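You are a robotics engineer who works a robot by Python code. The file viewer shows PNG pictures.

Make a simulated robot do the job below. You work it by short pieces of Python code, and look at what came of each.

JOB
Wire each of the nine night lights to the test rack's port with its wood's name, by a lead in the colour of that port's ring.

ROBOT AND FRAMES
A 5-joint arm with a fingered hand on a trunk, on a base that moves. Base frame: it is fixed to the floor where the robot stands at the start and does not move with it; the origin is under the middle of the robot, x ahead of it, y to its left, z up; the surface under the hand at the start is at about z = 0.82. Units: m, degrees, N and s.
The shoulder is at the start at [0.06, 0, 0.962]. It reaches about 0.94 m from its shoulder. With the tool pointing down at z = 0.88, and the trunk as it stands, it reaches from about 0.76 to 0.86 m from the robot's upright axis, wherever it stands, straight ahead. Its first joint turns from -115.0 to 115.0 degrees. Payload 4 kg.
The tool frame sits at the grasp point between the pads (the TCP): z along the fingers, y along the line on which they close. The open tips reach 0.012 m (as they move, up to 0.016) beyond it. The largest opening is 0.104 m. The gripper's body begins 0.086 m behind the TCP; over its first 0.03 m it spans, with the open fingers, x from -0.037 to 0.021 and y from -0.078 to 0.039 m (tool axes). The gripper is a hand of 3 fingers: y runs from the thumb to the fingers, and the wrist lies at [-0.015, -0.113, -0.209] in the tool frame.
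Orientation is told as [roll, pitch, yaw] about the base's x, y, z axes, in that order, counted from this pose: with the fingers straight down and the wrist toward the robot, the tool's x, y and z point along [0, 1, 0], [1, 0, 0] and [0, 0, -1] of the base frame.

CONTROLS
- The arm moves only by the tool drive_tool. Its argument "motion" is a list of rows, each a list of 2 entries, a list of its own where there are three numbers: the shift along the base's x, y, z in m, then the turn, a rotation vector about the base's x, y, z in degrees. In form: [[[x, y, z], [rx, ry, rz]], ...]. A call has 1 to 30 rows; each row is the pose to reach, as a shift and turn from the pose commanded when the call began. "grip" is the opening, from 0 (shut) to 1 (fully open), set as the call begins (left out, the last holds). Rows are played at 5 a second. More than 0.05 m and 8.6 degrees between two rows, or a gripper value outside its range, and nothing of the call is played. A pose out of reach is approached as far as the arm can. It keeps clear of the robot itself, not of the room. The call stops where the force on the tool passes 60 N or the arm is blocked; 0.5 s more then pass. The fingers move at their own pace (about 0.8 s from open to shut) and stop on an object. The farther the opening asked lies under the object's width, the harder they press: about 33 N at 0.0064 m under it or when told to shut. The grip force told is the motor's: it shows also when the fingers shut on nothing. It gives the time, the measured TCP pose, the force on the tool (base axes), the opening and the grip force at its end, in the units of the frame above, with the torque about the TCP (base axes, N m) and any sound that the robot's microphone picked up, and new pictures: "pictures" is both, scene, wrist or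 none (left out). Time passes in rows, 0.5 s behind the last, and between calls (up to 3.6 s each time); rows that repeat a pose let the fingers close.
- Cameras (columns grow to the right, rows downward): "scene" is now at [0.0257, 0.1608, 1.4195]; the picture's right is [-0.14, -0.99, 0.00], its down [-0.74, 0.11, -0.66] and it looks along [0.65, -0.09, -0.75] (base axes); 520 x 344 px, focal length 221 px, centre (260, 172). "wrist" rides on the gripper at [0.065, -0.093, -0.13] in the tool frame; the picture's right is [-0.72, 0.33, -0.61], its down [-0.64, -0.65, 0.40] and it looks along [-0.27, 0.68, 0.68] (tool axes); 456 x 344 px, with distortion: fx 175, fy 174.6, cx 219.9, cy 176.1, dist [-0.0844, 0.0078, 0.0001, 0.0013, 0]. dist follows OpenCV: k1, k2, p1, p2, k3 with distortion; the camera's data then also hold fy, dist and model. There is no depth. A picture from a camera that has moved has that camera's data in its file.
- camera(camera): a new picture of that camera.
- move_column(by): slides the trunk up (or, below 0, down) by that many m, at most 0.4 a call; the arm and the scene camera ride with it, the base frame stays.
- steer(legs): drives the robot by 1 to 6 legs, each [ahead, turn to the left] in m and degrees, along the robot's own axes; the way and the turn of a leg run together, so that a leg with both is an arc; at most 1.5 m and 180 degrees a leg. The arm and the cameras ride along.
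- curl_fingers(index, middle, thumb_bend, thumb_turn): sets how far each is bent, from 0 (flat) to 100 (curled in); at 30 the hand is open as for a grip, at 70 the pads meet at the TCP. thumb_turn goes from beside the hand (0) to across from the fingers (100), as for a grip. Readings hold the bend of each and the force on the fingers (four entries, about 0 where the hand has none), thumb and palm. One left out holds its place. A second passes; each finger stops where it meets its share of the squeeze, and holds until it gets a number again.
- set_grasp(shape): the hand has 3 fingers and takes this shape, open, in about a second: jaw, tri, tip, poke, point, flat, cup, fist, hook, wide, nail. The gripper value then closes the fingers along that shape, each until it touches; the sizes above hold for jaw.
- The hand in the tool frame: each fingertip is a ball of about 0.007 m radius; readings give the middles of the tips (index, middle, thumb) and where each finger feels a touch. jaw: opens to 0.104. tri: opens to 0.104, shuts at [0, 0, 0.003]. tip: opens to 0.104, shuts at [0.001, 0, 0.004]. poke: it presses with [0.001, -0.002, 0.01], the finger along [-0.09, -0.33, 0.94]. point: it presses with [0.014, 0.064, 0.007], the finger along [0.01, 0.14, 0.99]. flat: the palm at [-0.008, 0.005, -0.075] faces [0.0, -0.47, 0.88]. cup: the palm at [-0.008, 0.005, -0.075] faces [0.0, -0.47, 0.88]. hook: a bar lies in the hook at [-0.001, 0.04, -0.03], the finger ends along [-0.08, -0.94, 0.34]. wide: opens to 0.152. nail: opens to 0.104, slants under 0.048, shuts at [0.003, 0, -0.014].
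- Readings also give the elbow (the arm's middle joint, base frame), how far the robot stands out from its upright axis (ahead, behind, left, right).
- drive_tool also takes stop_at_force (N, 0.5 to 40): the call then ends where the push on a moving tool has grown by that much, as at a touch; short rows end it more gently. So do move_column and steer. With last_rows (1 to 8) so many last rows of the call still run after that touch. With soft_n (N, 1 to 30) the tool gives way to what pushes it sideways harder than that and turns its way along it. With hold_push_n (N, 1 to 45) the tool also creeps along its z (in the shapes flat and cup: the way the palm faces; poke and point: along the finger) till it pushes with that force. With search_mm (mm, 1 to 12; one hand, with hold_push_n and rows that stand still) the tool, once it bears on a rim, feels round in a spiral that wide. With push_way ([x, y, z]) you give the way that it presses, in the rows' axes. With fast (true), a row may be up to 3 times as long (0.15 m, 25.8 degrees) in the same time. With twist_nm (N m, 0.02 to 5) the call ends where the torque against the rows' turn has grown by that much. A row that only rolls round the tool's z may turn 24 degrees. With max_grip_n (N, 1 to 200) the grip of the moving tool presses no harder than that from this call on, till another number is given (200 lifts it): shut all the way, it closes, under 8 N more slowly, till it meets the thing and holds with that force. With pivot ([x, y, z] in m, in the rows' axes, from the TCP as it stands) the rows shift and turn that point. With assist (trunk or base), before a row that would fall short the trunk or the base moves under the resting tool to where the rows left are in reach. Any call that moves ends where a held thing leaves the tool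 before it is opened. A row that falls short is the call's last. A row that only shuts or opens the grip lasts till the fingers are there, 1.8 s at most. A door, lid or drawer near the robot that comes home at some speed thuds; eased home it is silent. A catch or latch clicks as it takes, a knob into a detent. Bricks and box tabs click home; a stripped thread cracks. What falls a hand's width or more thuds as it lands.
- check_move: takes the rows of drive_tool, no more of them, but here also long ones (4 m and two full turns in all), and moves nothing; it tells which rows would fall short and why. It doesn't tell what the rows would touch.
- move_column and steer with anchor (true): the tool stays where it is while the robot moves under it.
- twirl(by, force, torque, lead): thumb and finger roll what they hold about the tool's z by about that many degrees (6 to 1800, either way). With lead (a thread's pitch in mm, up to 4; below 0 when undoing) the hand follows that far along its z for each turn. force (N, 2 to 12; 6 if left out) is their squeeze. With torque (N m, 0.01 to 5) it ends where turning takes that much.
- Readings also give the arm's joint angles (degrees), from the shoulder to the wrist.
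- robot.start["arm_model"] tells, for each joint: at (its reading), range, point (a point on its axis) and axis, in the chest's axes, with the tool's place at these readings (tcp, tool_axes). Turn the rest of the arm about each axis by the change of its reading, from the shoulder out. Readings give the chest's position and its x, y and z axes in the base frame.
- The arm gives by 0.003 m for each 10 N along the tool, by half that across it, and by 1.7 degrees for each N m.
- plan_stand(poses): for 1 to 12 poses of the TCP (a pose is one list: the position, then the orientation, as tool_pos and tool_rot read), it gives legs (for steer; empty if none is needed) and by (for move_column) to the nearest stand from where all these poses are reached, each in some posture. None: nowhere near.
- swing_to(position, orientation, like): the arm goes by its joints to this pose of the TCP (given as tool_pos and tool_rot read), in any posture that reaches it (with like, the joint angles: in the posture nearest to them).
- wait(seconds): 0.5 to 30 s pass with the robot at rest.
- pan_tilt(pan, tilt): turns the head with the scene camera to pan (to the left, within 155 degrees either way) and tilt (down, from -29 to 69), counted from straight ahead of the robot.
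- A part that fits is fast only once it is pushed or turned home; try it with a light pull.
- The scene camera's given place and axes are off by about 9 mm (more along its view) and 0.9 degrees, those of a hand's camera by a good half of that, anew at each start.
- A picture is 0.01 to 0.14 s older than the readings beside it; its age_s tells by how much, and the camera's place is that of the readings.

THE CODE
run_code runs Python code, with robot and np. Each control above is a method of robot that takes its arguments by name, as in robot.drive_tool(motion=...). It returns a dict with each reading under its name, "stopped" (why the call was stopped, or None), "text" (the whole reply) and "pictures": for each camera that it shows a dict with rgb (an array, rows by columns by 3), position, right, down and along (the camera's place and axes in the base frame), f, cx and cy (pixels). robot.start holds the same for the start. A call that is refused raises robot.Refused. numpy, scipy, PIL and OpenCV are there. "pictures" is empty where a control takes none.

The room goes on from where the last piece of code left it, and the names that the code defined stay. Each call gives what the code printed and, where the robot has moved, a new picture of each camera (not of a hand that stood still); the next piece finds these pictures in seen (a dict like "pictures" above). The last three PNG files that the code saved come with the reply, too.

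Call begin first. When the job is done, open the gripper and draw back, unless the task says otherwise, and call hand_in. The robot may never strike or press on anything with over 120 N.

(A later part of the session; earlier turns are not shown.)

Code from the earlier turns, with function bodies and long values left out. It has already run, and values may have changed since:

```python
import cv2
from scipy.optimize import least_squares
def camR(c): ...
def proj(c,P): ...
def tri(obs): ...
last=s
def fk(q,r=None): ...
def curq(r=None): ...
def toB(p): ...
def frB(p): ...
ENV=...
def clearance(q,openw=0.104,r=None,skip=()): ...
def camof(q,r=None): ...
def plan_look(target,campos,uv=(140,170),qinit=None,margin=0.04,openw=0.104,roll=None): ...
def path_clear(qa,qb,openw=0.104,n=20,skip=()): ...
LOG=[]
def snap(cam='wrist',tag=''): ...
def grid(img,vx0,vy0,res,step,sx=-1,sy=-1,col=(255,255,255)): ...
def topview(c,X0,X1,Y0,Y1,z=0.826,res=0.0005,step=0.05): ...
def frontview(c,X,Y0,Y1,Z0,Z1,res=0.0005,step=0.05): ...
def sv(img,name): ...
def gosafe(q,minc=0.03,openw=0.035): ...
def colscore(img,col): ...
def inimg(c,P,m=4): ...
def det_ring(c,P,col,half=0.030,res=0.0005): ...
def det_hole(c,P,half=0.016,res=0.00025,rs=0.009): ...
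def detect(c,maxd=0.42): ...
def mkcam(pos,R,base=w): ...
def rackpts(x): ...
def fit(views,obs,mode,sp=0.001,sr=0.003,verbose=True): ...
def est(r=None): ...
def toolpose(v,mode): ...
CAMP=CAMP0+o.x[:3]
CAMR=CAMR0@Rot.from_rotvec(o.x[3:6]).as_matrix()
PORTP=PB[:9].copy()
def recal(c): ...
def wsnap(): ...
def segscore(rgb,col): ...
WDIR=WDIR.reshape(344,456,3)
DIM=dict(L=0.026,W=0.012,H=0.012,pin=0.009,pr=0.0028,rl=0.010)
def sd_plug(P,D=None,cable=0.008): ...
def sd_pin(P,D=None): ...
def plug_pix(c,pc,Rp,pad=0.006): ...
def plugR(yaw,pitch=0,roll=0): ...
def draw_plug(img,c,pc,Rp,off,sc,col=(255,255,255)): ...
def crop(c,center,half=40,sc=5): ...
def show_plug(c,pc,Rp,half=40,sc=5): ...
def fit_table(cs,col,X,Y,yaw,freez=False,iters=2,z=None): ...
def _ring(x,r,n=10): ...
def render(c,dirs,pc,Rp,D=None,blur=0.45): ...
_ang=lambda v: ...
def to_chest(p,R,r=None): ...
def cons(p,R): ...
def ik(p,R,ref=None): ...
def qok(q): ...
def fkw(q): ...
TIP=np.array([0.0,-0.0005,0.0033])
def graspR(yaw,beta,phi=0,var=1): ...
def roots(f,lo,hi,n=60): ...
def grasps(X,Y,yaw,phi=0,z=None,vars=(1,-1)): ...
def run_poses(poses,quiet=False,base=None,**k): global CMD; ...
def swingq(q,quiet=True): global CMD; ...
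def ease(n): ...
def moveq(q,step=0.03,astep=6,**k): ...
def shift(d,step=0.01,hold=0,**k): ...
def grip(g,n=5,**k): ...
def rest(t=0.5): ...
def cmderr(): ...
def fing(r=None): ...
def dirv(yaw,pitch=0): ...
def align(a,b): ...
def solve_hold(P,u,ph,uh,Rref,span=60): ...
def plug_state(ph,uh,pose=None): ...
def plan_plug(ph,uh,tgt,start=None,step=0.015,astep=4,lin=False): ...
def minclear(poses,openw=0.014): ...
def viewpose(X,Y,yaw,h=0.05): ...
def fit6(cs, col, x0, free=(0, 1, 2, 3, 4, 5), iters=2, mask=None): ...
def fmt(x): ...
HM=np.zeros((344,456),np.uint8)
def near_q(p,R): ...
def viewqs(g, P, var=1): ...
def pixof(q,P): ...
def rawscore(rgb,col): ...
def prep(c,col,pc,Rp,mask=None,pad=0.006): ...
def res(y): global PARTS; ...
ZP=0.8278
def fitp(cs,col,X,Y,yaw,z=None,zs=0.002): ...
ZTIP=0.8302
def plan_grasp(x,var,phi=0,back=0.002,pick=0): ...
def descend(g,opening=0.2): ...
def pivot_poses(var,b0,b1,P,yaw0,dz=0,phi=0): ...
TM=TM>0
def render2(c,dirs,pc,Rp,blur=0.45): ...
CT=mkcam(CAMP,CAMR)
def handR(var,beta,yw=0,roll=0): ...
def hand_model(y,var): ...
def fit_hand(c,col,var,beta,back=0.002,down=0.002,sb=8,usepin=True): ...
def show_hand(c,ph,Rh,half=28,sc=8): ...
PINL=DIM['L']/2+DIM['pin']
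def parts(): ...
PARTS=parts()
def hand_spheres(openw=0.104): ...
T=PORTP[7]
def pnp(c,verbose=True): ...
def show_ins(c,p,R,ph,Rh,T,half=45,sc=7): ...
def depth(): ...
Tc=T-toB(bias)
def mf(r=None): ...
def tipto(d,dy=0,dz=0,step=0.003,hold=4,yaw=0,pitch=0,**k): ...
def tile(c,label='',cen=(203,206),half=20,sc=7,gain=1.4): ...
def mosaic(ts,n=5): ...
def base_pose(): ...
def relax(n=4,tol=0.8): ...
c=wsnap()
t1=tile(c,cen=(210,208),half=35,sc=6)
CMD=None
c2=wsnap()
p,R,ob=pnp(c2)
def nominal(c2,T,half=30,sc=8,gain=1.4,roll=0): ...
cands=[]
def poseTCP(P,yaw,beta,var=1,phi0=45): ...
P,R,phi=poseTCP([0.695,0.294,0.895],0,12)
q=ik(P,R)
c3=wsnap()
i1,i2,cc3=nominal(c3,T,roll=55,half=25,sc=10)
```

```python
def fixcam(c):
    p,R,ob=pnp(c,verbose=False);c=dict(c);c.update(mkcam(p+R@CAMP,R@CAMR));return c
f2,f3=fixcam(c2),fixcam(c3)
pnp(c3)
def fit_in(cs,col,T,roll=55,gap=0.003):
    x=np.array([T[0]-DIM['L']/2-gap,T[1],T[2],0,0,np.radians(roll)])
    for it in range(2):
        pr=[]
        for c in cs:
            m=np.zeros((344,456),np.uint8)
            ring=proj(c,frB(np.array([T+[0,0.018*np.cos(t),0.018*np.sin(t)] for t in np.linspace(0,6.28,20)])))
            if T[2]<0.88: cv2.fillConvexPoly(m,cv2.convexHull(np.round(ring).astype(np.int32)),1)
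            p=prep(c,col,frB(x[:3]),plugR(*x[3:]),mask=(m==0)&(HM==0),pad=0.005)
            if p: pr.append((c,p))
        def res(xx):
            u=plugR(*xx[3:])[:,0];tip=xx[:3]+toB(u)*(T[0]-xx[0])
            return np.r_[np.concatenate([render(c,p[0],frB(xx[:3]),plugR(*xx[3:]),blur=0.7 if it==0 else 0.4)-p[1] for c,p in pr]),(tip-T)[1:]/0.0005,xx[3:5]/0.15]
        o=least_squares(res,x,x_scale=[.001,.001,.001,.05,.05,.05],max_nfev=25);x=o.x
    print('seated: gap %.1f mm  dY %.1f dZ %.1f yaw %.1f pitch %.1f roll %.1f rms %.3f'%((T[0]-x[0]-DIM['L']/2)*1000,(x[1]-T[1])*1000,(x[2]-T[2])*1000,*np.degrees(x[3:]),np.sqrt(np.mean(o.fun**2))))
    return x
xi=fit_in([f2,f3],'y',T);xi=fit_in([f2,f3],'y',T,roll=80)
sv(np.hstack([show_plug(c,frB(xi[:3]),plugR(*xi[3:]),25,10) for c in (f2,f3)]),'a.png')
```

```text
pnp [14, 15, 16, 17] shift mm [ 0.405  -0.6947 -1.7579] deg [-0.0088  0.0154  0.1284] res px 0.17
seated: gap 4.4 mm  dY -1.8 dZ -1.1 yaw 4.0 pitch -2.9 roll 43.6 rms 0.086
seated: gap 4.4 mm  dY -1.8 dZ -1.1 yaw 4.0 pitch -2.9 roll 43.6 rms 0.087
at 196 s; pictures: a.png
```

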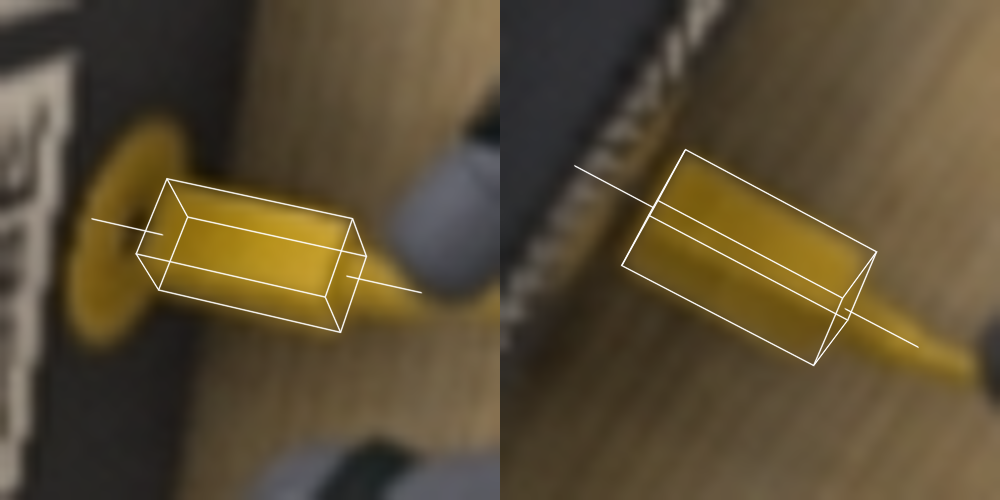

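```python
def pose_on_axis(Pb,beta,var=1,phi0=50,yaw=0):
    P=frB(Pb);f=lambda phi:(lambda R:cons(P-R@TIP,R))(graspR(yaw,beta,phi,var))
    phi=min(roots(f,-100,100,41),key=lambda x:abs(x-phi0*var));R=graspR(yaw,beta,phi,var);return P-R@TIP,R,phi
Pg=np.array([T[0]-0.0044-DIM['L']/2-0.004,T[1],T[2]])
p,R,phi=pose_on_axis(Pg,45);print(phi,ik(p,R),clearance(ik(p,R),0.022))
moveq(ik(p-R[:,2]*0.03,R),quiet=True);rest();c=wsnap();pp,RR,ob=pnp(c)
bias=pp-base_pose()[0];print('bias',toB(bias)*1000)
p=p-bias
run_poses([(p-R[:,2]*d,R) for d in (0.024,0.018,0.012,0.006,0,0)],stop_at_force=3);rest();fing()
t1=tile(wsnap(),cen=(210,208),half=30,sc=6)
grip(0.0,n=7,max_grip_n=200,quiet=True);fing();print(mf())
t2=tile(wsnap(),cen=(210,208),half=30,sc=6)
sv(np.hstack([t1,t2]),'a.png')
pg,Rg=p,R
```

```text
62.98963329091688 [ -5.6101  38.3689  89.5024  14.5577 148.2176] {'table': 0.007749129062288425, 'left': 0.49099717694422174, 'back': 0.15102392406153764, 'rack': 0.013923924061537647, 'lamps': 0.055154523831058615, 'sill': 0.14627597082169277}
pnp [4, 5, 14, 6, 15, 16, 8, 17] shift mm [ 0.5581 -1.4376 -1.0709] deg [-0.0602  0.0666 -0.0222] res px 0.31
bias [ 0.9482 -0.9506 -1.0221]
t 200.6 pos [0.7716, 0.0756, 0.8525] rot [44.9, 62.9, -106.7] F [-0.1, -1.0, -0.5] w 0.0223 gf 0.1 q [ -5.6  38.3  89.6  14.6 148.3] stopped None
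  w 0.0223 gf 0.0 ff [0.0, 0.0, 0.1, 0.1, 0.0, 0.0] tips [-0.0002, 0.017, 0.0041] [-0.0006, -0.0188, 0.0034] touch None F [-0.7  0.1  0.2] 
  w 0.008 gf 33.1 ff [29.7, 0.0, 0.0, 0.0, 31.0, 0.1] tips [0.0009, 0.0123, 0.0039] [0.0, -0.0072, 0.0017] touch [[-0.0007, 0.0083, 0.0027], None, [0.0003, -0.0035, 0.0015]] F [1.7 0.4 2.1] 
[0.2 0.3 0.4]
at 203 s; pictures: scene, wrist, a.png
```

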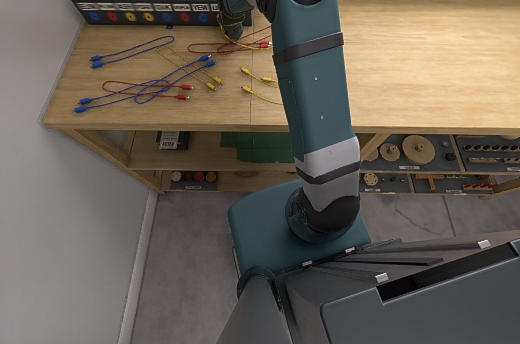

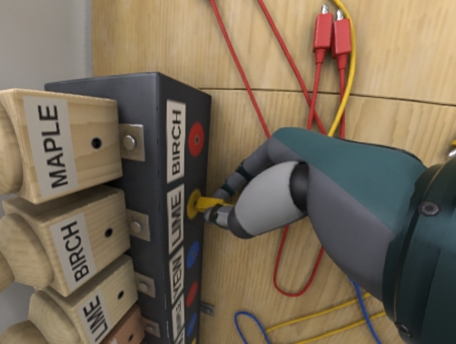

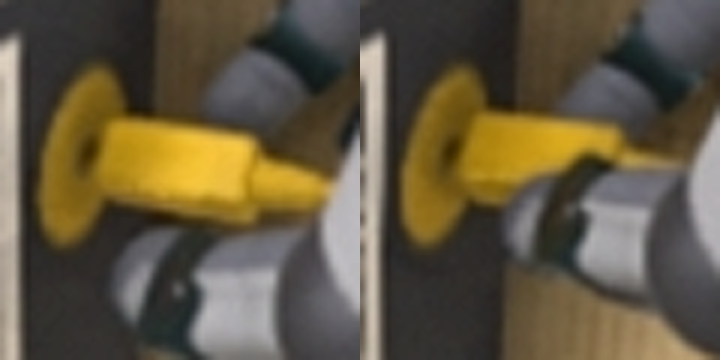

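```python
ex=frB([1,0,0]);ey=Rg[:,1];ez=np.cross(ex,ey)
def ax_pose(d,a=0,b=0): return (pg+(ex*d+ey*a+ez*b)/1000,Rg)
def rep(tag):
    p,R=est();F=np.array(last.get('mean force',last['ft_force']))
    print(tag,'F',np.round([F@ex,F@ey,F@ez],1),'at',np.round(np.array([(p-pg)@ex,(p-pg)@ey,(p-pg)@ez])*1000,1),'gf',last['grip_force'],'tips',(np.array(last['fingertips'])[[0,2]]*1000).round(1).tolist(),[l for l in last['text'].split('\n') if 'sound' in l or 'hear' in l or 'click' in l],last['stopped'] or '')
ts=[]
for d in (2,4,6,8):
    run_poses([ax_pose(d)]*4,quiet=True);rep('d%d'%d)
    run_poses([ax_pose(d,1.5*np.cos(t)-0.5,1.5*np.sin(t)) for t in np.linspace(0,4*np.pi,17)]+[ax_pose(d,-0.5,0)]*4,quiet=True);rep(' wig')
    ts.append(tile(wsnap(),str(d),cen=(208,208)))
    if mf()[0]<-14: break
sv(mosaic(ts),'a.png')
```

```text
d2 F [-2.6 -1.5  0.2] at [ 0.9  0.3 -0.5] gf 33.1 tips [[0.9, 12.3, 3.9], [0.0, -7.2, 1.7]] [] 
 wig F [-3.1 -1.2  0.6] at [ 0.6 -0.  -0.7] gf 33.1 tips [[0.2, 13.1, 3.7], [0.0, -7.2, 1.7]] [] 
d4 F [-7.  -0.9 -0.1] at [ 1.3 -0.1 -0.3] gf 33.0 tips [[0.2, 13.1, 3.7], [0.0, -7.2, 1.7]] [] 
 wig F [-8.4 -1.   1. ] at [ 2.6  0.3 -0.9] gf 33.6 tips [[0.2, 13.1, 3.7], [0.0, -7.2, 1.7]] [] 
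d6 F [-10.3  -0.8   0.3] at [ 2.8  0.3 -0.8] gf 32.7 tips [[0.2, 13.1, 3.7], [0.0, -7.2, 1.7]] [] 
 wig F [-8.5 -0.8  0.7] at [ 3.6  0.5 -0. ] gf 32.6 tips [[1.3, 12.4, 2.5], [1.2, -7.9, 1.7]] [] 
d8 F [-11.3  -0.8   0.4] at [4.4 0.6 0.2] gf 32.9 tips [[1.3, 12.4, 2.5], [-0.3, -8.4, 1.9]] [] 
 wig F [-8.5 -1.5  1.2] at [5.4 0.5 0.6] gf 33.1 tips [[1.2, 10.9, 3.3], [0.6, -9.0, 2.0]] ['heard: snap']
at 224 s; pictures: scene, wrist, a.png
```

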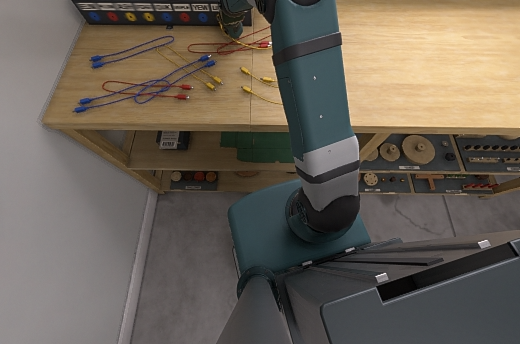

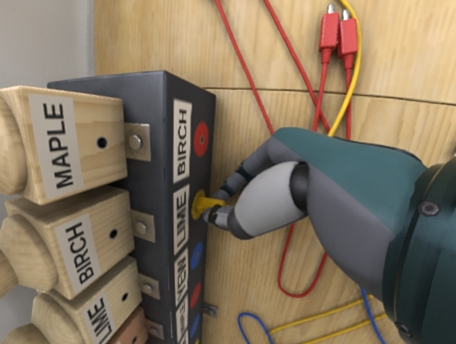

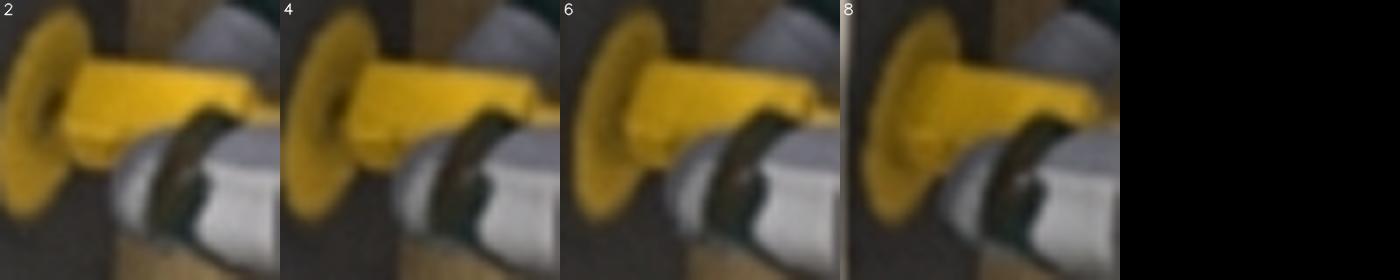

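```python
for d in (9,6,4.5,3,2,4.7):
    run_poses([ax_pose(d,-0.5,0)]*4,quiet=True);rep('d%.1f'%d)
grip(0.2,n=5,quiet=True);fing()
p,R=base_pose()
run_poses([(p-R[:,2]*d,R) for d in (0.005,0.012,0.02,0.03)],stop_at_force=4);
P,R,phi=poseTCP([0.695,0.294,0.895],0,14);moveq(ik(P,R));rest();c3=wsnap()
i1,i2,cc3=nominal(c3,T,roll=60,half=25,sc=8)
xi=fit_in([fixcam(c3)],'y',T,roll=60,gap=0)
sv(np.hstack([i1,i2]),'a.png')
```

```text
d9.0 F [-10.4  -2.2   1.9] at [5.8 0.9 0.3] gf 33.1 tips [[1.2, 10.9, 3.3], [0.2, -8.8, 2.0]] [] 
d6.0 F [-5.  -0.6  1.4] at [5.  0.8 0.6] gf 33.4 tips [[1.2, 10.9, 3.3], [1.5, -8.8, 1.9]] [] 
d4.5 F [-1.8 -1.2  2.1] at [ 5.5 -0.1  0.2] gf 33.0 tips [[1.2, 10.9, 3.3], [0.5, -9.5, 2.2]] [] 
d3.0 F [ 0.9 -0.5  0.1] at [ 5.1 -0.5 -0.1] gf 32.8 tips [[1.2, 10.9, 3.3], [0.5, -9.5, 2.2]] [] 
d2.0 F [4.4 0.  1.7] at [ 4.   0.3 -0.1] gf 33.6 tips [[1.2, 10.9, 3.3], [0.5, -9.5, 2.2]] [] 
d4.7 F [ 0.5 -0.6  1.2] at [4.3 0.7 0.2] gf 33.1 tips [[1.2, 10.9, 3.3], [0.5, -9.5, 2.2]] [] 
  w 0.0231 gf 0.1 ff [0.1, 0.1, 0.1, 0.1, 0.0, 0.0] tips [0.0014, 0.0171, 0.0043] [-0.0003, -0.0188, 0.0028] touch None F [ 0.1  0.2 -0.4] 
t 234.2 pos [0.7507, 0.0617, 0.8634] rot [45.4, 62.6, -106.5] F [0.5, 0.1, 0.8] w 0.0231 gf 0.2 q [ -4.7  34.2  94.8  13.4 147.6] stopped None
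t 236.4 pos [0.7492, 0.0838, 0.8964] rot [14.0, 42.4, -106.8] F [0.4, -0.1, -1.6] w 0.0222 gf 0.0 q [ -5.   44.3  61.3  62.4 120.7] stopped None
seated: gap 1.3 mm  dY -1.5 dZ 0.0 yaw 4.3 pitch 0.1 roll 45.7 rms 0.104
at 237 s; pictures: scene, wrist, a.png
```

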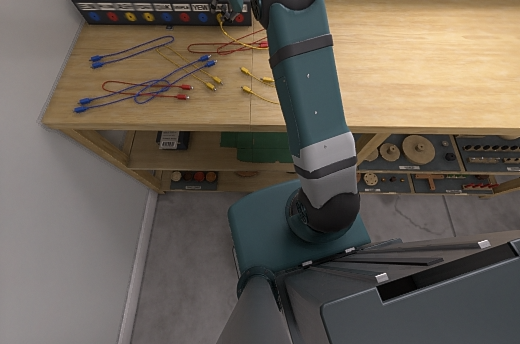

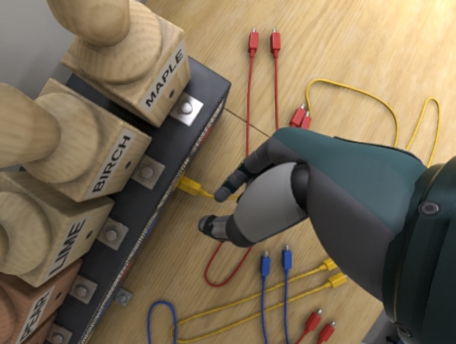

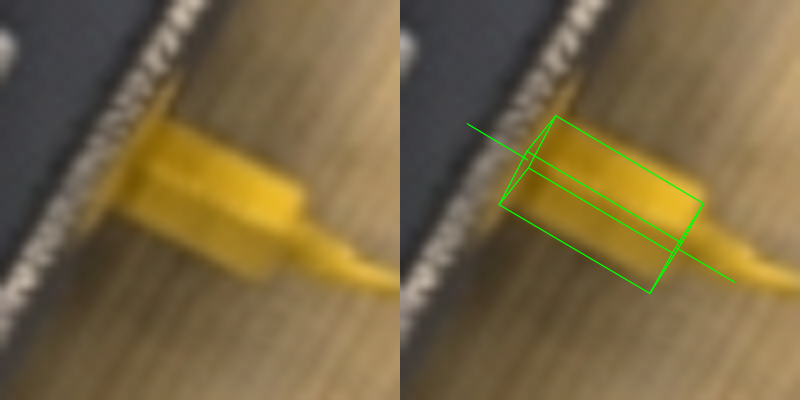

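```python
HMD=cv2.dilate(HM,np.ones((9,9),np.uint8))
def mosaic_top(cs,X0,X1,Y0,Y1,z=0.825,res=0.0007,step=0.05):
    xs=np.arange(0,Y1-Y0,res);ys=np.arange(0,X1-X0,res);A,B=np.meshgrid(xs,ys)
    P=frB(np.stack([X1-B,Y1-A,np.full_like(A,z)],-1).reshape(-1,3))
    best=np.full(len(P),1e9);out=np.zeros((len(P),3),np.uint8)
    for c in cs:
        d=P-c['position'];q=d@camR(c);uv=proj(c,P);H,W=c['rgb'].shape[:2]
        ok=(q[:,2]>0.01)&(np.hypot(q[:,0],q[:,1])<2.0*q[:,2])&(uv[:,0]>1)&(uv[:,0]<W-2)&(uv[:,1]>1)&(uv[:,1]<H-2)
        ui=np.clip(uv,0,[W-1,H-1]).astype(int)
        if W==456: ok&=HMD[ui[:,1],ui[:,0]]==0
        dist=np.linalg.norm(d,axis=1);cost=dist*(dist/np.abs(d[:,2]))**1.5/c['f']
        uvf=uv.reshape(*A.shape,2).astype(np.float32)
        im=cv2.remap(np.asarray(c['rgb']),uvf[...,0],uvf[...,1],cv2.INTER_CUBIC).reshape(-1,3)
        m=ok&(cost<best);best[m]=cost[m];out[m]=im[m]
    return grid(out.reshape(*A.shape,3),Y1,X1,res,step)
def survey(pts,h=1.12,box=(0.30,0.82,-0.15,0.82),res=0.0007,name='a.png'):
    cs=[]
    for X,Y in pts:
        q,cst=plan_look(frB([X,Y,0.825]),frB([X-0.03,Y,h]),uv=(135,170),qinit=[curq()[0],20,80,60,-70],margin=0.05,openw=0.022)
        gosafe(q,openw=0.022);rest();cs.append(wsnap())
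    sv(mosaic_top(cs,*box,res=res),name);return cs
shift([-0.03,0,0.06],step=0.02,quiet=True)
sc_=survey([(0.62,0.08),(0.58,0.33)],box=(0.30,0.82,-0.15,0.70))
```

```text
at 244 s; pictures: scene, wrist, a.png
```

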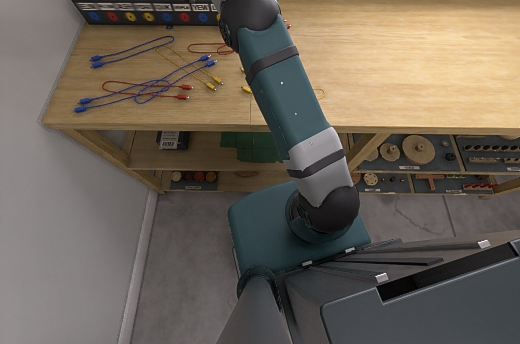

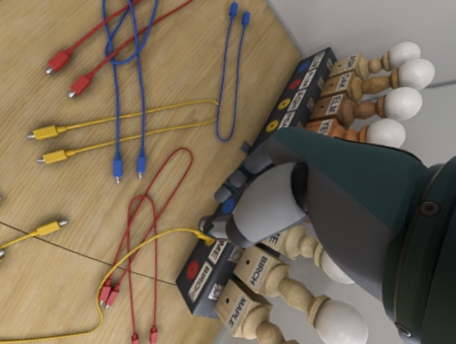

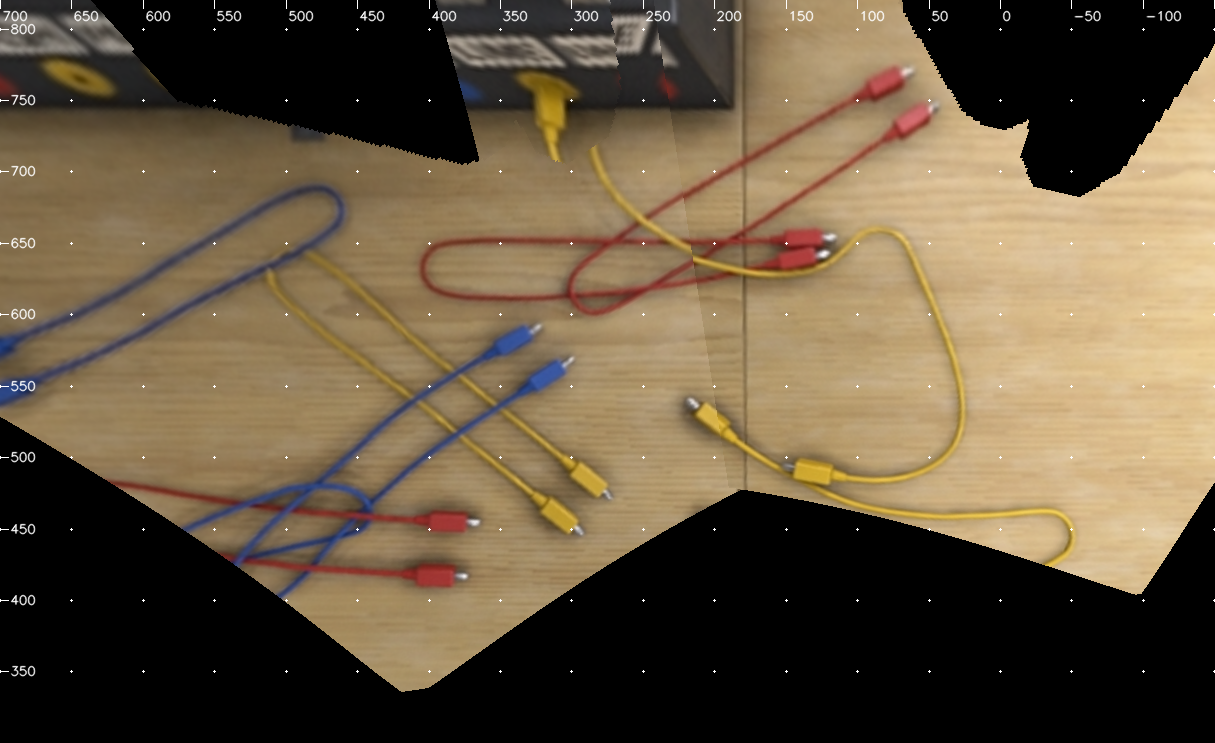

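```python
def at(t): return min([l for l in LOG if 'tp' in l],key=lambda l:abs(l['state']['t']-t))
Ps,e=tri([(at(133),110,68),(at(95.8),264,41),(at(130),102,48)]);print(toB(Ps),e)
def look2(col,X,Y,yaw,var,z=None,extra=True,phi=0):
    gs=[g for g in grasps(X,Y,yaw,phi,z=ZTIP,vars=(var,)) if g['ok']]
    g=gs[0];cs=[]
    for q in viewqs(g,None):
        gosafe(q,minc=0.02,openw=0.022);rest();cs.append(wsnap())
    x,e=fitp(cs,col,X,Y,yaw,z);print(fmt(x),'rms %.3f'%e)
    sv(np.hstack([show_plug(c,frB(x[:3]),plugR(*x[3:]),45,4) for c in cs]),'a.png')
    return x,cs
g=[g for g in grasps(0.763,0.081,-62,0,z=ZTIP,vars=(-1,))][0];print(g['beta'],g['q'])
for q in viewqs(g,None): print(q,pixof(q,frB([0.763,0.081,ZP])),clearance(q,0.022),toB(fk(q)[0]))
```

```text
[0.9053 0.0989 0.9581] [array([-0.3, -0.1]), array([ 0.3, -0.4]), array([0.3, 0.7])]
18.12141568949066 [ 10.9517  42.7335  77.6634  18.9864 -28.5188]
[ 15.8612  35.5347  78.5     25.4526 -32.2489] [159.6663 157.7891] {'table': 0.06890397566292472, 'left': 0.705527027202671, 'back': 0.09905918647742253, 'rack': 0.12282781396206698, 'lamps': 0.12076295485579051, 'sill': 0.029059186477422574} [0.749  0.0194 0.9019]
[ 12.3575  49.1321  56.7672  33.4926 -29.5859] [130.8549 219.1397] {'table': 0.05734639734513181, 'left': 0.6631630888879222, 'back': 0.03568322281934157, 'rack': 0.07676824267030521, 'lamps': 0.07271675653673615, 'sill': -0.034316777180658384} [0.813  0.0682 0.8904]
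at 244 s; pictures: none, as the robot has not moved
```

```python
ENV.update(back=([0.91,-3,0],[2,2,3]),sill=([0.885,-2,0.92],[1,0.12,1.0]))
x,cs=look2('r',0.763,0.081,-62,-1)
```

```text
0.7601 0.0804 0.8270 yaw -63.7 pitch -0.1 roll 0.4 rms 0.063
at 250 s; pictures: scene, wrist, a.png
```

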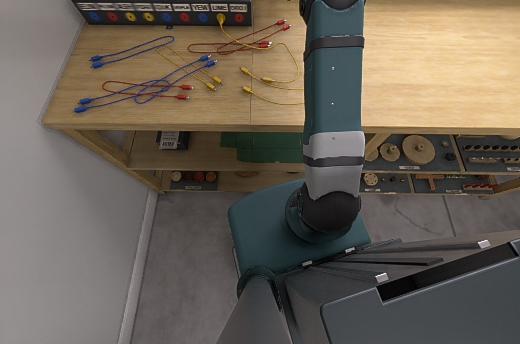

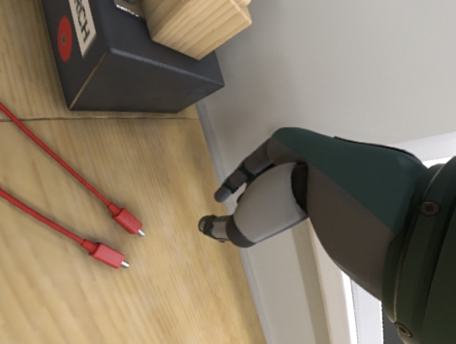

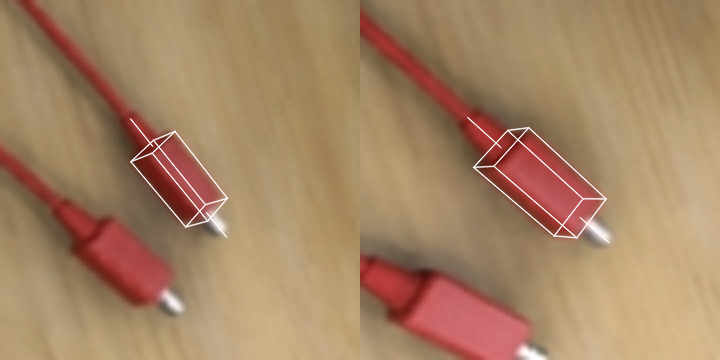

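```python
g=plan_grasp(x,-1,back=0.003);print(g['beta'],g['q'],clearance(g['q'],0.022))
descend(g)
grip(0.0,n=7,max_grip_n=5,quiet=True);fing()
p,R=base_pose()
pp,yw=pivot_poses(-1,g['beta'],45,p+R@TIP,g['yaw'],dz=0.0005);print(yw,ik(*pp[-1]),minclear(pp))
run_poses(pp,stop_at_force=8);fing();rest()
t1=tile(wsnap(),cen=(215,205),half=32,sc=6,gain=1.1)
grip(0.14,n=5,quiet=True);fing();t2=tile(wsnap(),cen=(215,205),half=32,sc=6,gain=1.1)
grip(0.0,n=8,max_grip_n=200,quiet=True);fing();c=wsnap();t3=tile(c,cen=(215,205),half=32,sc=6,gain=1.1)
sv(np.hstack([t1,t2,t3]),'a.png')
```

```text
16.49224252861268 [ 10.8664  42.3427  78.1147  19.5217 -26.1938] {'table': 0.001390916938158522, 'left': 0.648290158077267, 'back': 0.11952785387741129, 'rack': 0.044407170615920574, 'lamps': 0.059863428784902764, 'sill': 0.09456558381437052}
tips at [0.7595 0.0828 0.829 ] target 0.7587 0.0831
  w 0.0221 gf 0.1 ff [0.1, 0.0, 0.0, 0.0, 2.0, 0.0] tips [0.0004, 0.0168, 0.0039] [0.0001, -0.0182, 0.0027] touch [None, None, [0.0037, -0.0206, 0.0117]] F [0.1 0.8 1.7] 
  w 0.007 gf 5.2 ff [8.1, 0.0, 0.1, 0.1, 5.3, 0.0] tips [0.0014, 0.0115, 0.0038] [0.0006, -0.0119, 0.0029] touch [[0.0021, 0.0079, 0.0073], None, [0.0006, -0.0062, 0.0029]] F [-0.5 -0.4  1.9] 
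-39.40707817493009 [  9.1182  38.2437  94.6646  -8.5037 -58.9584] {'table': -0.001, 'left': 0.638, 'back': 0.123, 'rack': 0.027, 'lamps': 0.053, 'sill': 0.098}
t 258.4 pos [0.75, -0.1347, 0.831] rot [-45.0, -0.2, 34.0] F [0.7, -0.3, 1.9] w 0.0051 gf 3.3 q [  9.2  38.5  94.5  -8.7 -58.8] stopped None
  w 0.0051 gf 3.3 ff [4.0, 0.0, 0.0, 0.0, 3.0, 0.1] tips [0.001, 0.011, 0.0043] [0.0006, -0.0119, 0.0029] touch [[0.0026, 0.0084, 0.0062], None, [-0.0001, -0.0059, 0.0037]] F [ 0.8 -0.1  1.9] 
  w 0.0137 gf 0.0 ff [0.0, 0.1, 0.0, 0.0, 0.3, 0.0] tips [-0.0004, 0.0158, 0.0047] [-0.0002, -0.0159, 0.0033] touch None F [-1.8  0.4  0.6] 
  w 0.0047 gf 14.6 ff [14.8, 0.1, 0.0, 0.0, 16.1, 0.1] tips [0.0008, 0.0093, 0.0033] [0.001, -0.012, 0.0032] touch [[0.0004, 0.0053, 0.0039], None, [0.0013, -0.0078, 0.0043]] F [-0.2  0.3  0.6]
at 263 s; pictures: scene, wrist, a.png
```

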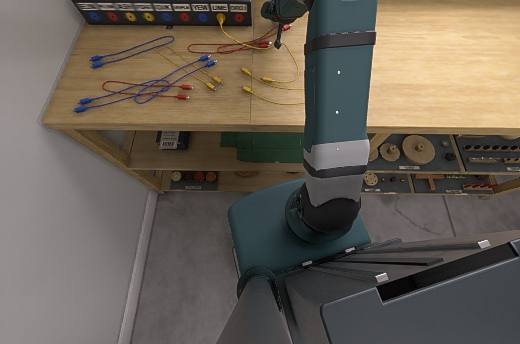

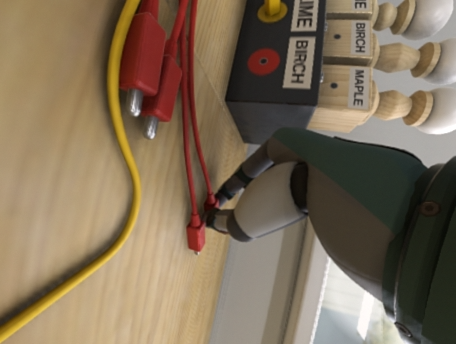

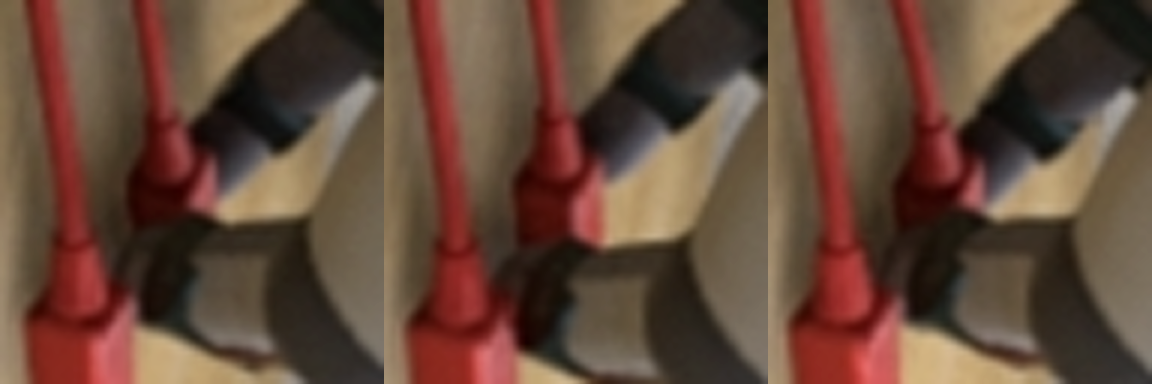

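```python
def rawscore(rgb,col):
    f=np.asarray(rgb).astype(np.float32);R,G,B=f[...,0],f[...,1],f[...,2]
    if col=='y': return (G-B)/255
    if col=='r': return (R-G-0.6*np.maximum(G-B,0))/(R+110)
    if col=='b': return (B-R*0.6-G*0.3)/(B+110)
p,R=est();print('tips',toB(p+R@TIP))
c_tab=c
shift([0,0,0.04],step=0.007);rest();fing()
c=wsnap()
a1,b1_,y=fit_hand(c_tab,'r',-1,45,back=0.003,down=0.002,sb=3)
ph,Rh,y=fit_hand(c,'r',-1,45,back=0.003,down=0.002,sb=5)
sv(np.hstack([show_hand(c_tab,a1,b1_,28,10),show_hand(c,ph,Rh,28,10)]),'a.png')
```

```text
tips [0.7591 0.0823 0.8278]
t 264.4 pos [0.7503, -0.1345, 0.8718] rot [-44.8, -0.1, 33.9] F [0.9, 0.6, 0.7] w 0.0053 gf 14.4 q [  9.2  34.7  93.5  -3.9 -58.7] stopped None
  w 0.0053 gf 15.1 ff [14.7, 0.0, 0.0, 0.0, 14.6, 0.0] tips [0.0008, 0.0093, 0.0033] [0.0021, -0.0118, 0.003] touch [[0.0012, 0.0048, 0.0043], None, [0.0, -0.0071, 0.0035]] F [-0.1  1.2  0. ] 
in hand: back -0.1 y 0.0 down 1.1 beta 43.5 yaw -3.8 roll 0.3 rms 0.214 pin tip [-14.8678  -1.4948  19.8251]
in hand: back -0.1 y -0.0 down 1.3 beta 46.8 yaw -3.6 roll 1.2 rms 0.186 pin tip [-13.7271  -1.4931  20.9314]
at 265 s; pictures: scene, wrist, a.png
```

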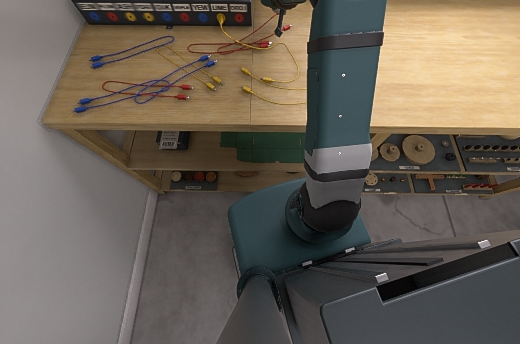

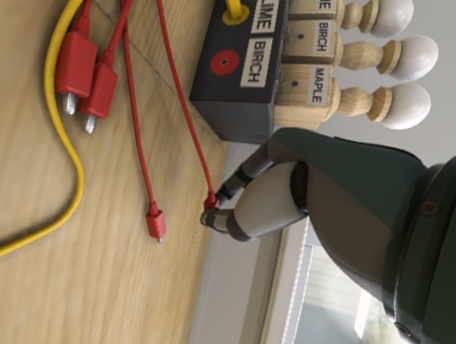

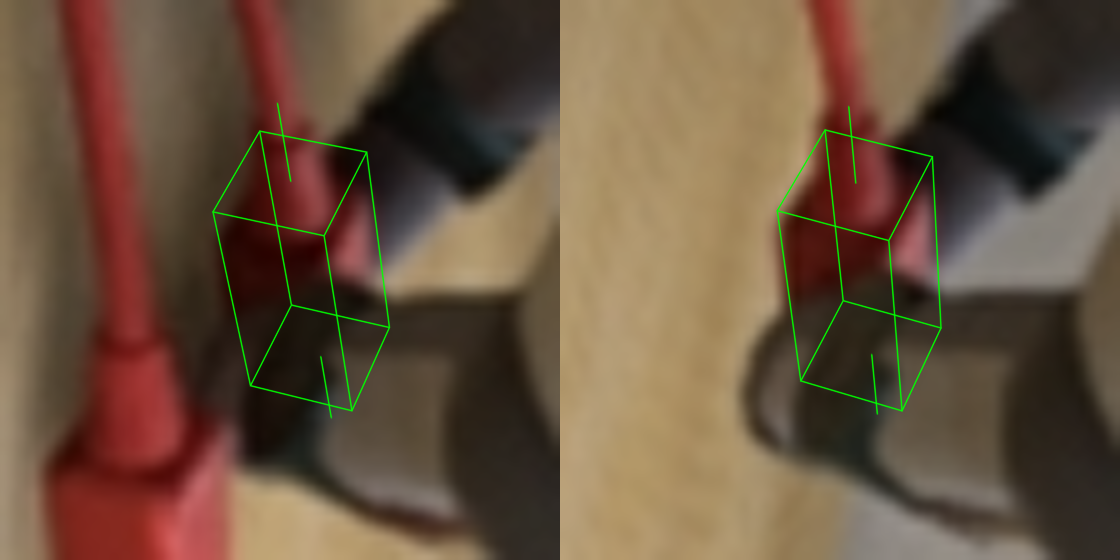

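```python
def render2(c,dirs,pc,Rp,blur=0.45):
    cR=camR(c);o=np.array(c['position']);d0=(pc-o)@cR;dist=np.linalg.norm(d0);d0/=dist
    e1=np.cross(d0,[0,1,0.]);e1/=np.linalg.norm(e1);e2=np.cross(d0,e1);B=np.stack([e1,e2,d0],1)
    q=dirs@B;xy=q[:,:2]/q[:,2:];sd={}
    for k,V in PARTS.items():
        v=((V@Rp.T+pc-o)@cR)@B;v=v[:,:2]/v[:,2:]
        h=v[cv2.convexHull((v*1000).astype(np.float32),returnPoints=False).ravel()]
        e=np.roll(h,-1,0)-h;n=np.c_[e[:,1],-e[:,0]];n/=np.linalg.norm(n,axis=1)[:,None]+1e-15
        if n[0]@(h.mean(0)-h[0])>0: n=-n
        sd[k]=(xy@n.T-(n*h).sum(1)).max(1)
    sig=blur/175*d0[2];sg=lambda x:1/(1+np.exp(np.clip(x/sig,-30,30)))
    S=sg(np.minimum(np.minimum(sd['body'],sd['rel']),sd['cab']));Pn=sg(sd['pin'])
    if ((o-pc)@Rp)[0]>DIM['L']/2: S=S*(1-Pn)
    else: Pn=Pn*(1-S)
    return S,Pn
def touch_mean(n=5):
    A=[]
    for i in range(n):
        r=rest(0.5);t=r.get('touch')
        if t and t[0] is not None and t[2] is not None: A.append([t[0],t[2]])
    A=np.array(A).mean(0);print('touch mm',(A*1000).round(1).tolist());return A
def fit_hand(c,col,var,beta,back=0.002,down=0.002,sb=8,yc=-0.0006,wpin=0.4,sback=0.0015,sdown=0.001):
    ct=dict(CT,rgb=c['rgb']);y0=np.array([back,yc,down,beta,0,0]);y=y0.copy()
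    sig=np.array([sback,0.0003,sdown,sb,1.5,3.0])
    f=np.asarray(c['rgb']).astype(np.float32);sat=(f[...,0]-f[...,2])/(f[...,0]+f[...,2]+20)
    for it in range(3):
        ph,Rh=hand_model(y,var)
        cs_=np.array([[a_,b_,c_] for a_ in(-0.020,0.027) for b_ in(-0.0085,0.0085) for c_ in(-0.0085,0.0085)])
        m=np.zeros((344,456),np.uint8);cv2.fillConvexPoly(m,cv2.convexHull(proj(ct,cs_@Rh.T+ph).astype(np.int32)),1);m=(m>0)&TM
        dirs=WDIR[m];raw=rawscore(c['rgb'],col)[m];S,Pn=render2(ct,dirs,ph,Rh)
        fg=np.percentile(raw[S>0.5],45);wood=(S<0.2)&(Pn<0.2)&(sat[m]>0.1)&(f[m][:,0]>60)
        bg=np.percentile(raw[wood] if (wood.sum()>20 and col=='y') else raw[S<0.3],55)
        if col=='b': bg=np.percentile(raw[S<0.3],75)
        D=np.clip(((raw-bg)/(fg-bg)-0.1)/0.6,0,1)
        tip=ph+Rh[:,0]*0.019;uvt=proj(ct,tip)[0];vv,uu=np.nonzero(m);nearp=(np.hypot(uu-uvt[0],vv-uvt[1])<9)&(D<0.2)&(S<0.3)
        sw=np.median(sat[m][wood]) if wood.sum()>20 else 0.2
        DP=np.clip((sw*0.85-sat[m])/(sw*0.55),0,1)
        def res(yy):
            S,Pn=render2(ct,dirs,*hand_model(yy,var),blur=0.7 if it==0 else 0.4)
            return np.r_[S-D,(Pn-DP)*nearp*(wpin if var==1 else 0),(yy-y0)/sig*0.8]
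        o=least_squares(res,y,x_scale=sig,max_nfev=25);y=o.x
    ph,Rh=hand_model(y,var)
    print('in hand: back %.1f y %.1f down %.1f beta %.1f yaw %.1f roll %.1f'%(*(y[:3]*1000),*y[3:]),'rms %.3f'%np.sqrt(np.mean(o.fun**2)),'pin tip',((ph+Rh[:,0]*PINL)*1000).round(1))
    return ph,Rh,y
A=touch_mean();yc=A[:,1].mean()
a1,b1_,y=fit_hand(c_tab,'r',-1,45,back=0.003,down=0.001,sb=2,yc=yc)
ph,Rh,y=fit_hand(c,'r',-1,45,back=0.003,down=0.001,sb=3,yc=yc)
a2,b2_,y=fit_hand(at(148),'y',1,40,back=0.002,down=0.003,sb=8,yc=-0.0002)
sv(np.hstack([show_hand(c_tab,a1,b1_,24,9),show_hand(c,ph,Rh,24,9),show_hand(at(148),a2,b2_,24,9)]),'a.png')
```

```text
touch mm [[1.3, 5.7, 3.9], [-0.0, -7.4, 3.2]]
in hand: back 0.7 y -0.8 down 0.7 beta 45.1 yaw -0.6 roll -0.2 rms 0.096 pin tip [-15.3  -1.   20.6]
in hand: back 0.3 y -0.8 down 0.9 beta 47.5 yaw -1.0 roll 0.5 rms 0.090 pin tip [-14.1  -1.2  21.1]
in hand: back 2.2 y -0.1 down 2.6 beta 34.1 yaw -0.4 roll -0.2 rms 0.072 pin tip [20.5  0.  19.6]
at 268 s; pictures: scene, wrist, a.png
```

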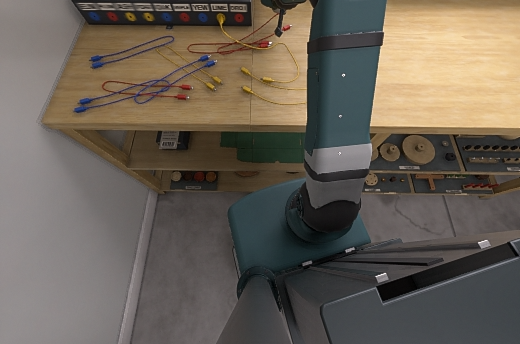

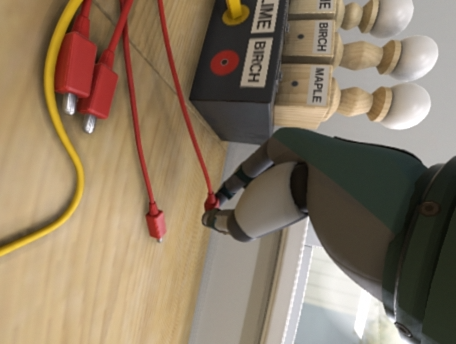

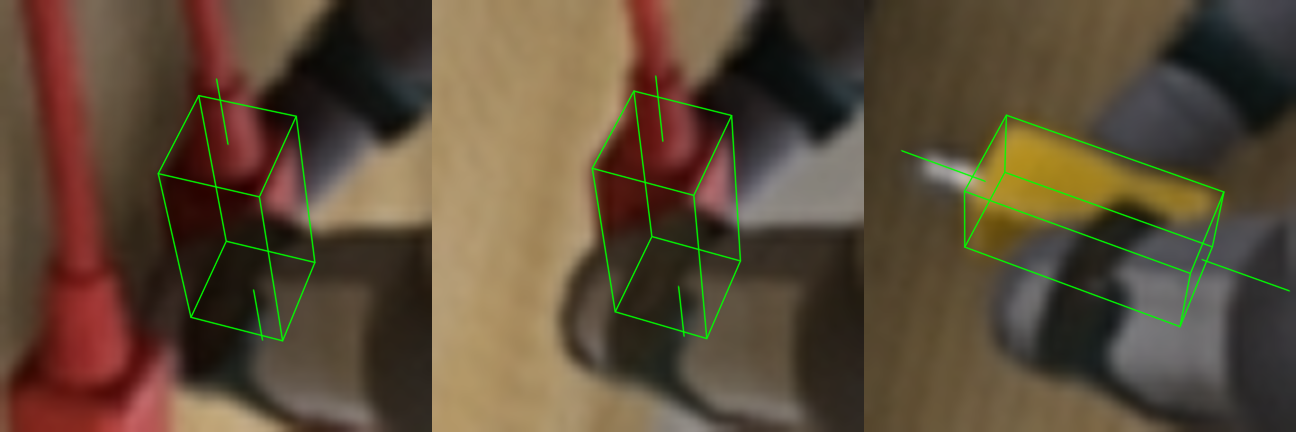

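```python
uh=Rh[:,0];pt=ph+uh*PINL
def carry(wps,go=True,minc=0.004,**k):
    pl=[]
    for w_ in wps: pl+=plan_plug(pt,uh,w_,start=pl[-1] if pl else None)
    mc=minclear(pl);print(len(pl),'rows; end q',ik(*pl[-1]).round(1),mc)
    if min(v for k_,v in mc.items() if k_!='table')<minc or mc['table']<-0.004: raise Exception('too close')
    if go: run_poses(pl,stop_at_force=k.pop('stop',None),**k) if 'stop' in k else run_poses(pl,**k)
    return pl
def preins(T,col,var,y_prev,refit=True):
    global ph,Rh,uh,pt,Tc,bias,yh
    rest();c=wsnap()
    if refit:
        A=touch_mean(4)
        ph,Rh,yh=fit_hand(c,col,var,y_prev[3],back=y_prev[0],down=y_prev[2],sb=2.5,yc=A[:,1].mean(),sback=0.001,sdown=0.0006,wpin=0.0)
        uh=Rh[:,0];pt=ph+uh*PINL
    p,R,ob=pnp(c);print('tip-target mm',((toB(p+R@pt)-T)*1000).round(1),'axis',toB(R@uh).round(3))
    bp=base_pose();bias=p+R@pt-(bp[0]+bp[1]@pt);Tc=T-toB(bias)
    return show_ins(c,p,R,ph,Rh,T,40,7)
ph,Rh,yh=fit_hand(c,'r',-1,45,back=0.003,down=0.001,sb=3,yc=yc);uh=Rh[:,0];pt=ph+uh*PINL
T=PORTP[8];print(plug_state(pt,uh))
carry([[0.73,0.08,0.905,-35,0],[0.64,0.17,0.90,-10,0],[T[0]-0.07,T[1],0.87,0,0],[T[0]-0.015,T[1],T[2],0,0]])
fing();sv(preins(T,'r',-1,yh),'a.png')
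```

```text
in hand: back 0.3 y -0.8 down 0.9 beta 47.5 yaw -1.0 roll 0.5 rms 0.090 pin tip [-14.1  -1.2  21.1]
[  0.7757   0.0683   0.8661 -40.4252  -2.546 ]
29 rows; end q [ -5.1  35.2  89.3  17.  -97.3] {'table': 0.018, 'left': 0.493, 'back': 0.143, 'rack': 0.031, 'lamps': 0.063, 'sill': 0.127}
t 274.6 pos [0.7408, 0.0225, 0.8546] rot [-46.7, 32.3, 74.6] F [1.1, 0.7, 0.4] w 0.0053 gf 14.4 q [ -5.1  35.6  88.7  17.4 -97.2] stopped None
  w 0.0053 gf 14.4 ff [14.8, 0.1, 0.0, 0.0, 15.0, 0.0] tips [0.0008, 0.0093, 0.0033] [0.0, -0.011, 0.0028] touch [[0.0017, 0.0054, 0.0043], None, [-0.0002, -0.0059, 0.0032]] F [0.9 1.  0.4] 
touch mm [[1.1, 6.0, 4.2], [-0.1, -5.6, 3.1]]
in hand: back 0.9 y 0.0 down 1.5 beta 46.2 yaw 0.6 roll -0.5 rms 0.182 pin tip [-14.5   0.2  21.6]
pnp [16, 17] shift mm [-0.884   0.5422  0.3846] deg [ 0.0001 -0.011   0.0152] res px 0.04
tip-target mm [-14.    1.7  -1.5] axis [0.999 0.034 0.001]
at 277 s; pictures: scene, wrist, a.png
```

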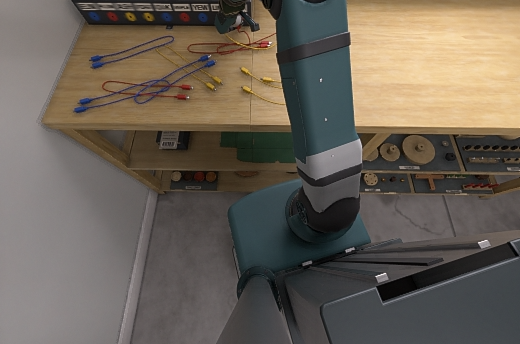

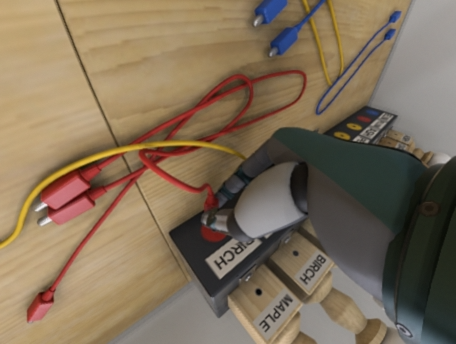

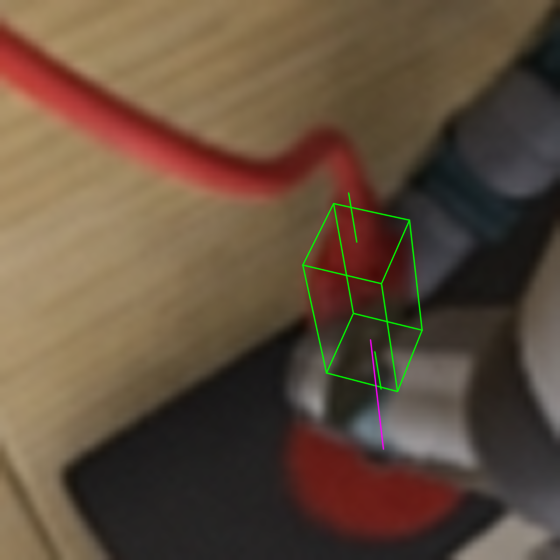

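```python
def setup_ax():
    global pg,Rg,ex,ey,ez
    pl=plan_plug(pt,uh,[Tc[0],Tc[1],Tc[2],0,0]);pg,Rg=pl[-1]
    ex=frB([1,0,0]);ey=Rg[:,1]-ex*(Rg[:,1]@ex);ey/=np.linalg.norm(ey);ez=np.cross(ex,ey)
def ax_pose(d,a=0,b=0):
    p=pg+(ex*d+ey*a+ez*b)/1000
    o=solve_hold(p+Rg@pt,ex,pt,Rg.T@ex,Rg,span=15)
    return o
SNAP=False
def Fax():
    F=np.array(last.get('mean force',last['ft_force']));return np.array([F@ex,F@ey,F@ez])
def heard(): return ' '.join(l for l in last['text'].split('\n') if l.startswith('heard'))
def rep(tag):
    global SNAP
    p,R=est();e=(p+R@pt-pg-Rg@pt)*1000;h=heard()
    if 'snap' in h: SNAP=True
    t=(np.array(last['fingertips'])*1000).round(1)
    print(tag,'F',Fax().round(1),'at',np.round([e@ex,e@ey,e@ez],1),'gf',last['grip_force'],'idx',t[0],'th',t[2],h,last['stopped'] or '')
setup_ax();SNAP=False
run_poses([ax_pose(d) for d in (-12,-9,-6,-4)],quiet=True)
ts=[]
for d in (-3,-1,0,1,2,3,4):
    run_poses([ax_pose(d)]*4,quiet=True);rep('d%d'%d)
    ts.append(tile(wsnap(),str(d),cen=(212,208),half=22,sc=5,gain=1.8))
    if Fax()[0]<-1.3: break
sv(mosaic(ts,7),'a.png')
```

```text
d-3 F [ 0.2 -0.  -0.5] at [-2.7 -0.3 -0.7] gf 14.4 idx [ 0.3 11.4  3.5] th [  0.8 -11.    2.8]  
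d-1 F [ 0.  -0.2 -0.2] at [ 0.2  0.7 -0.8] gf 14.7 idx [ 0.3 11.4  3.5] th [  0.8 -11.    2.8]  
d0 F [-0.1 -0.   0.2] at [ 1.   1.5 -0.6] gf 15.1 idx [ 0.3 11.4  3.5] th [  0.8 -11.    2.8]  
d1 F [-0.4  0.3 -0.1] at [1.  1.4 0. ] gf 14.4 idx [ 0.3 11.4  3.5] th [  0.8 -11.    2.8]  
d2 F [-2.2  0.8  0.1] at [ 1.6  0.8 -0.1] gf 33.4 idx [ 0.  10.5  4.7] th [ 0.5 -9.3  2.4]
at 284 s; pictures: scene, wrist, a.png
```

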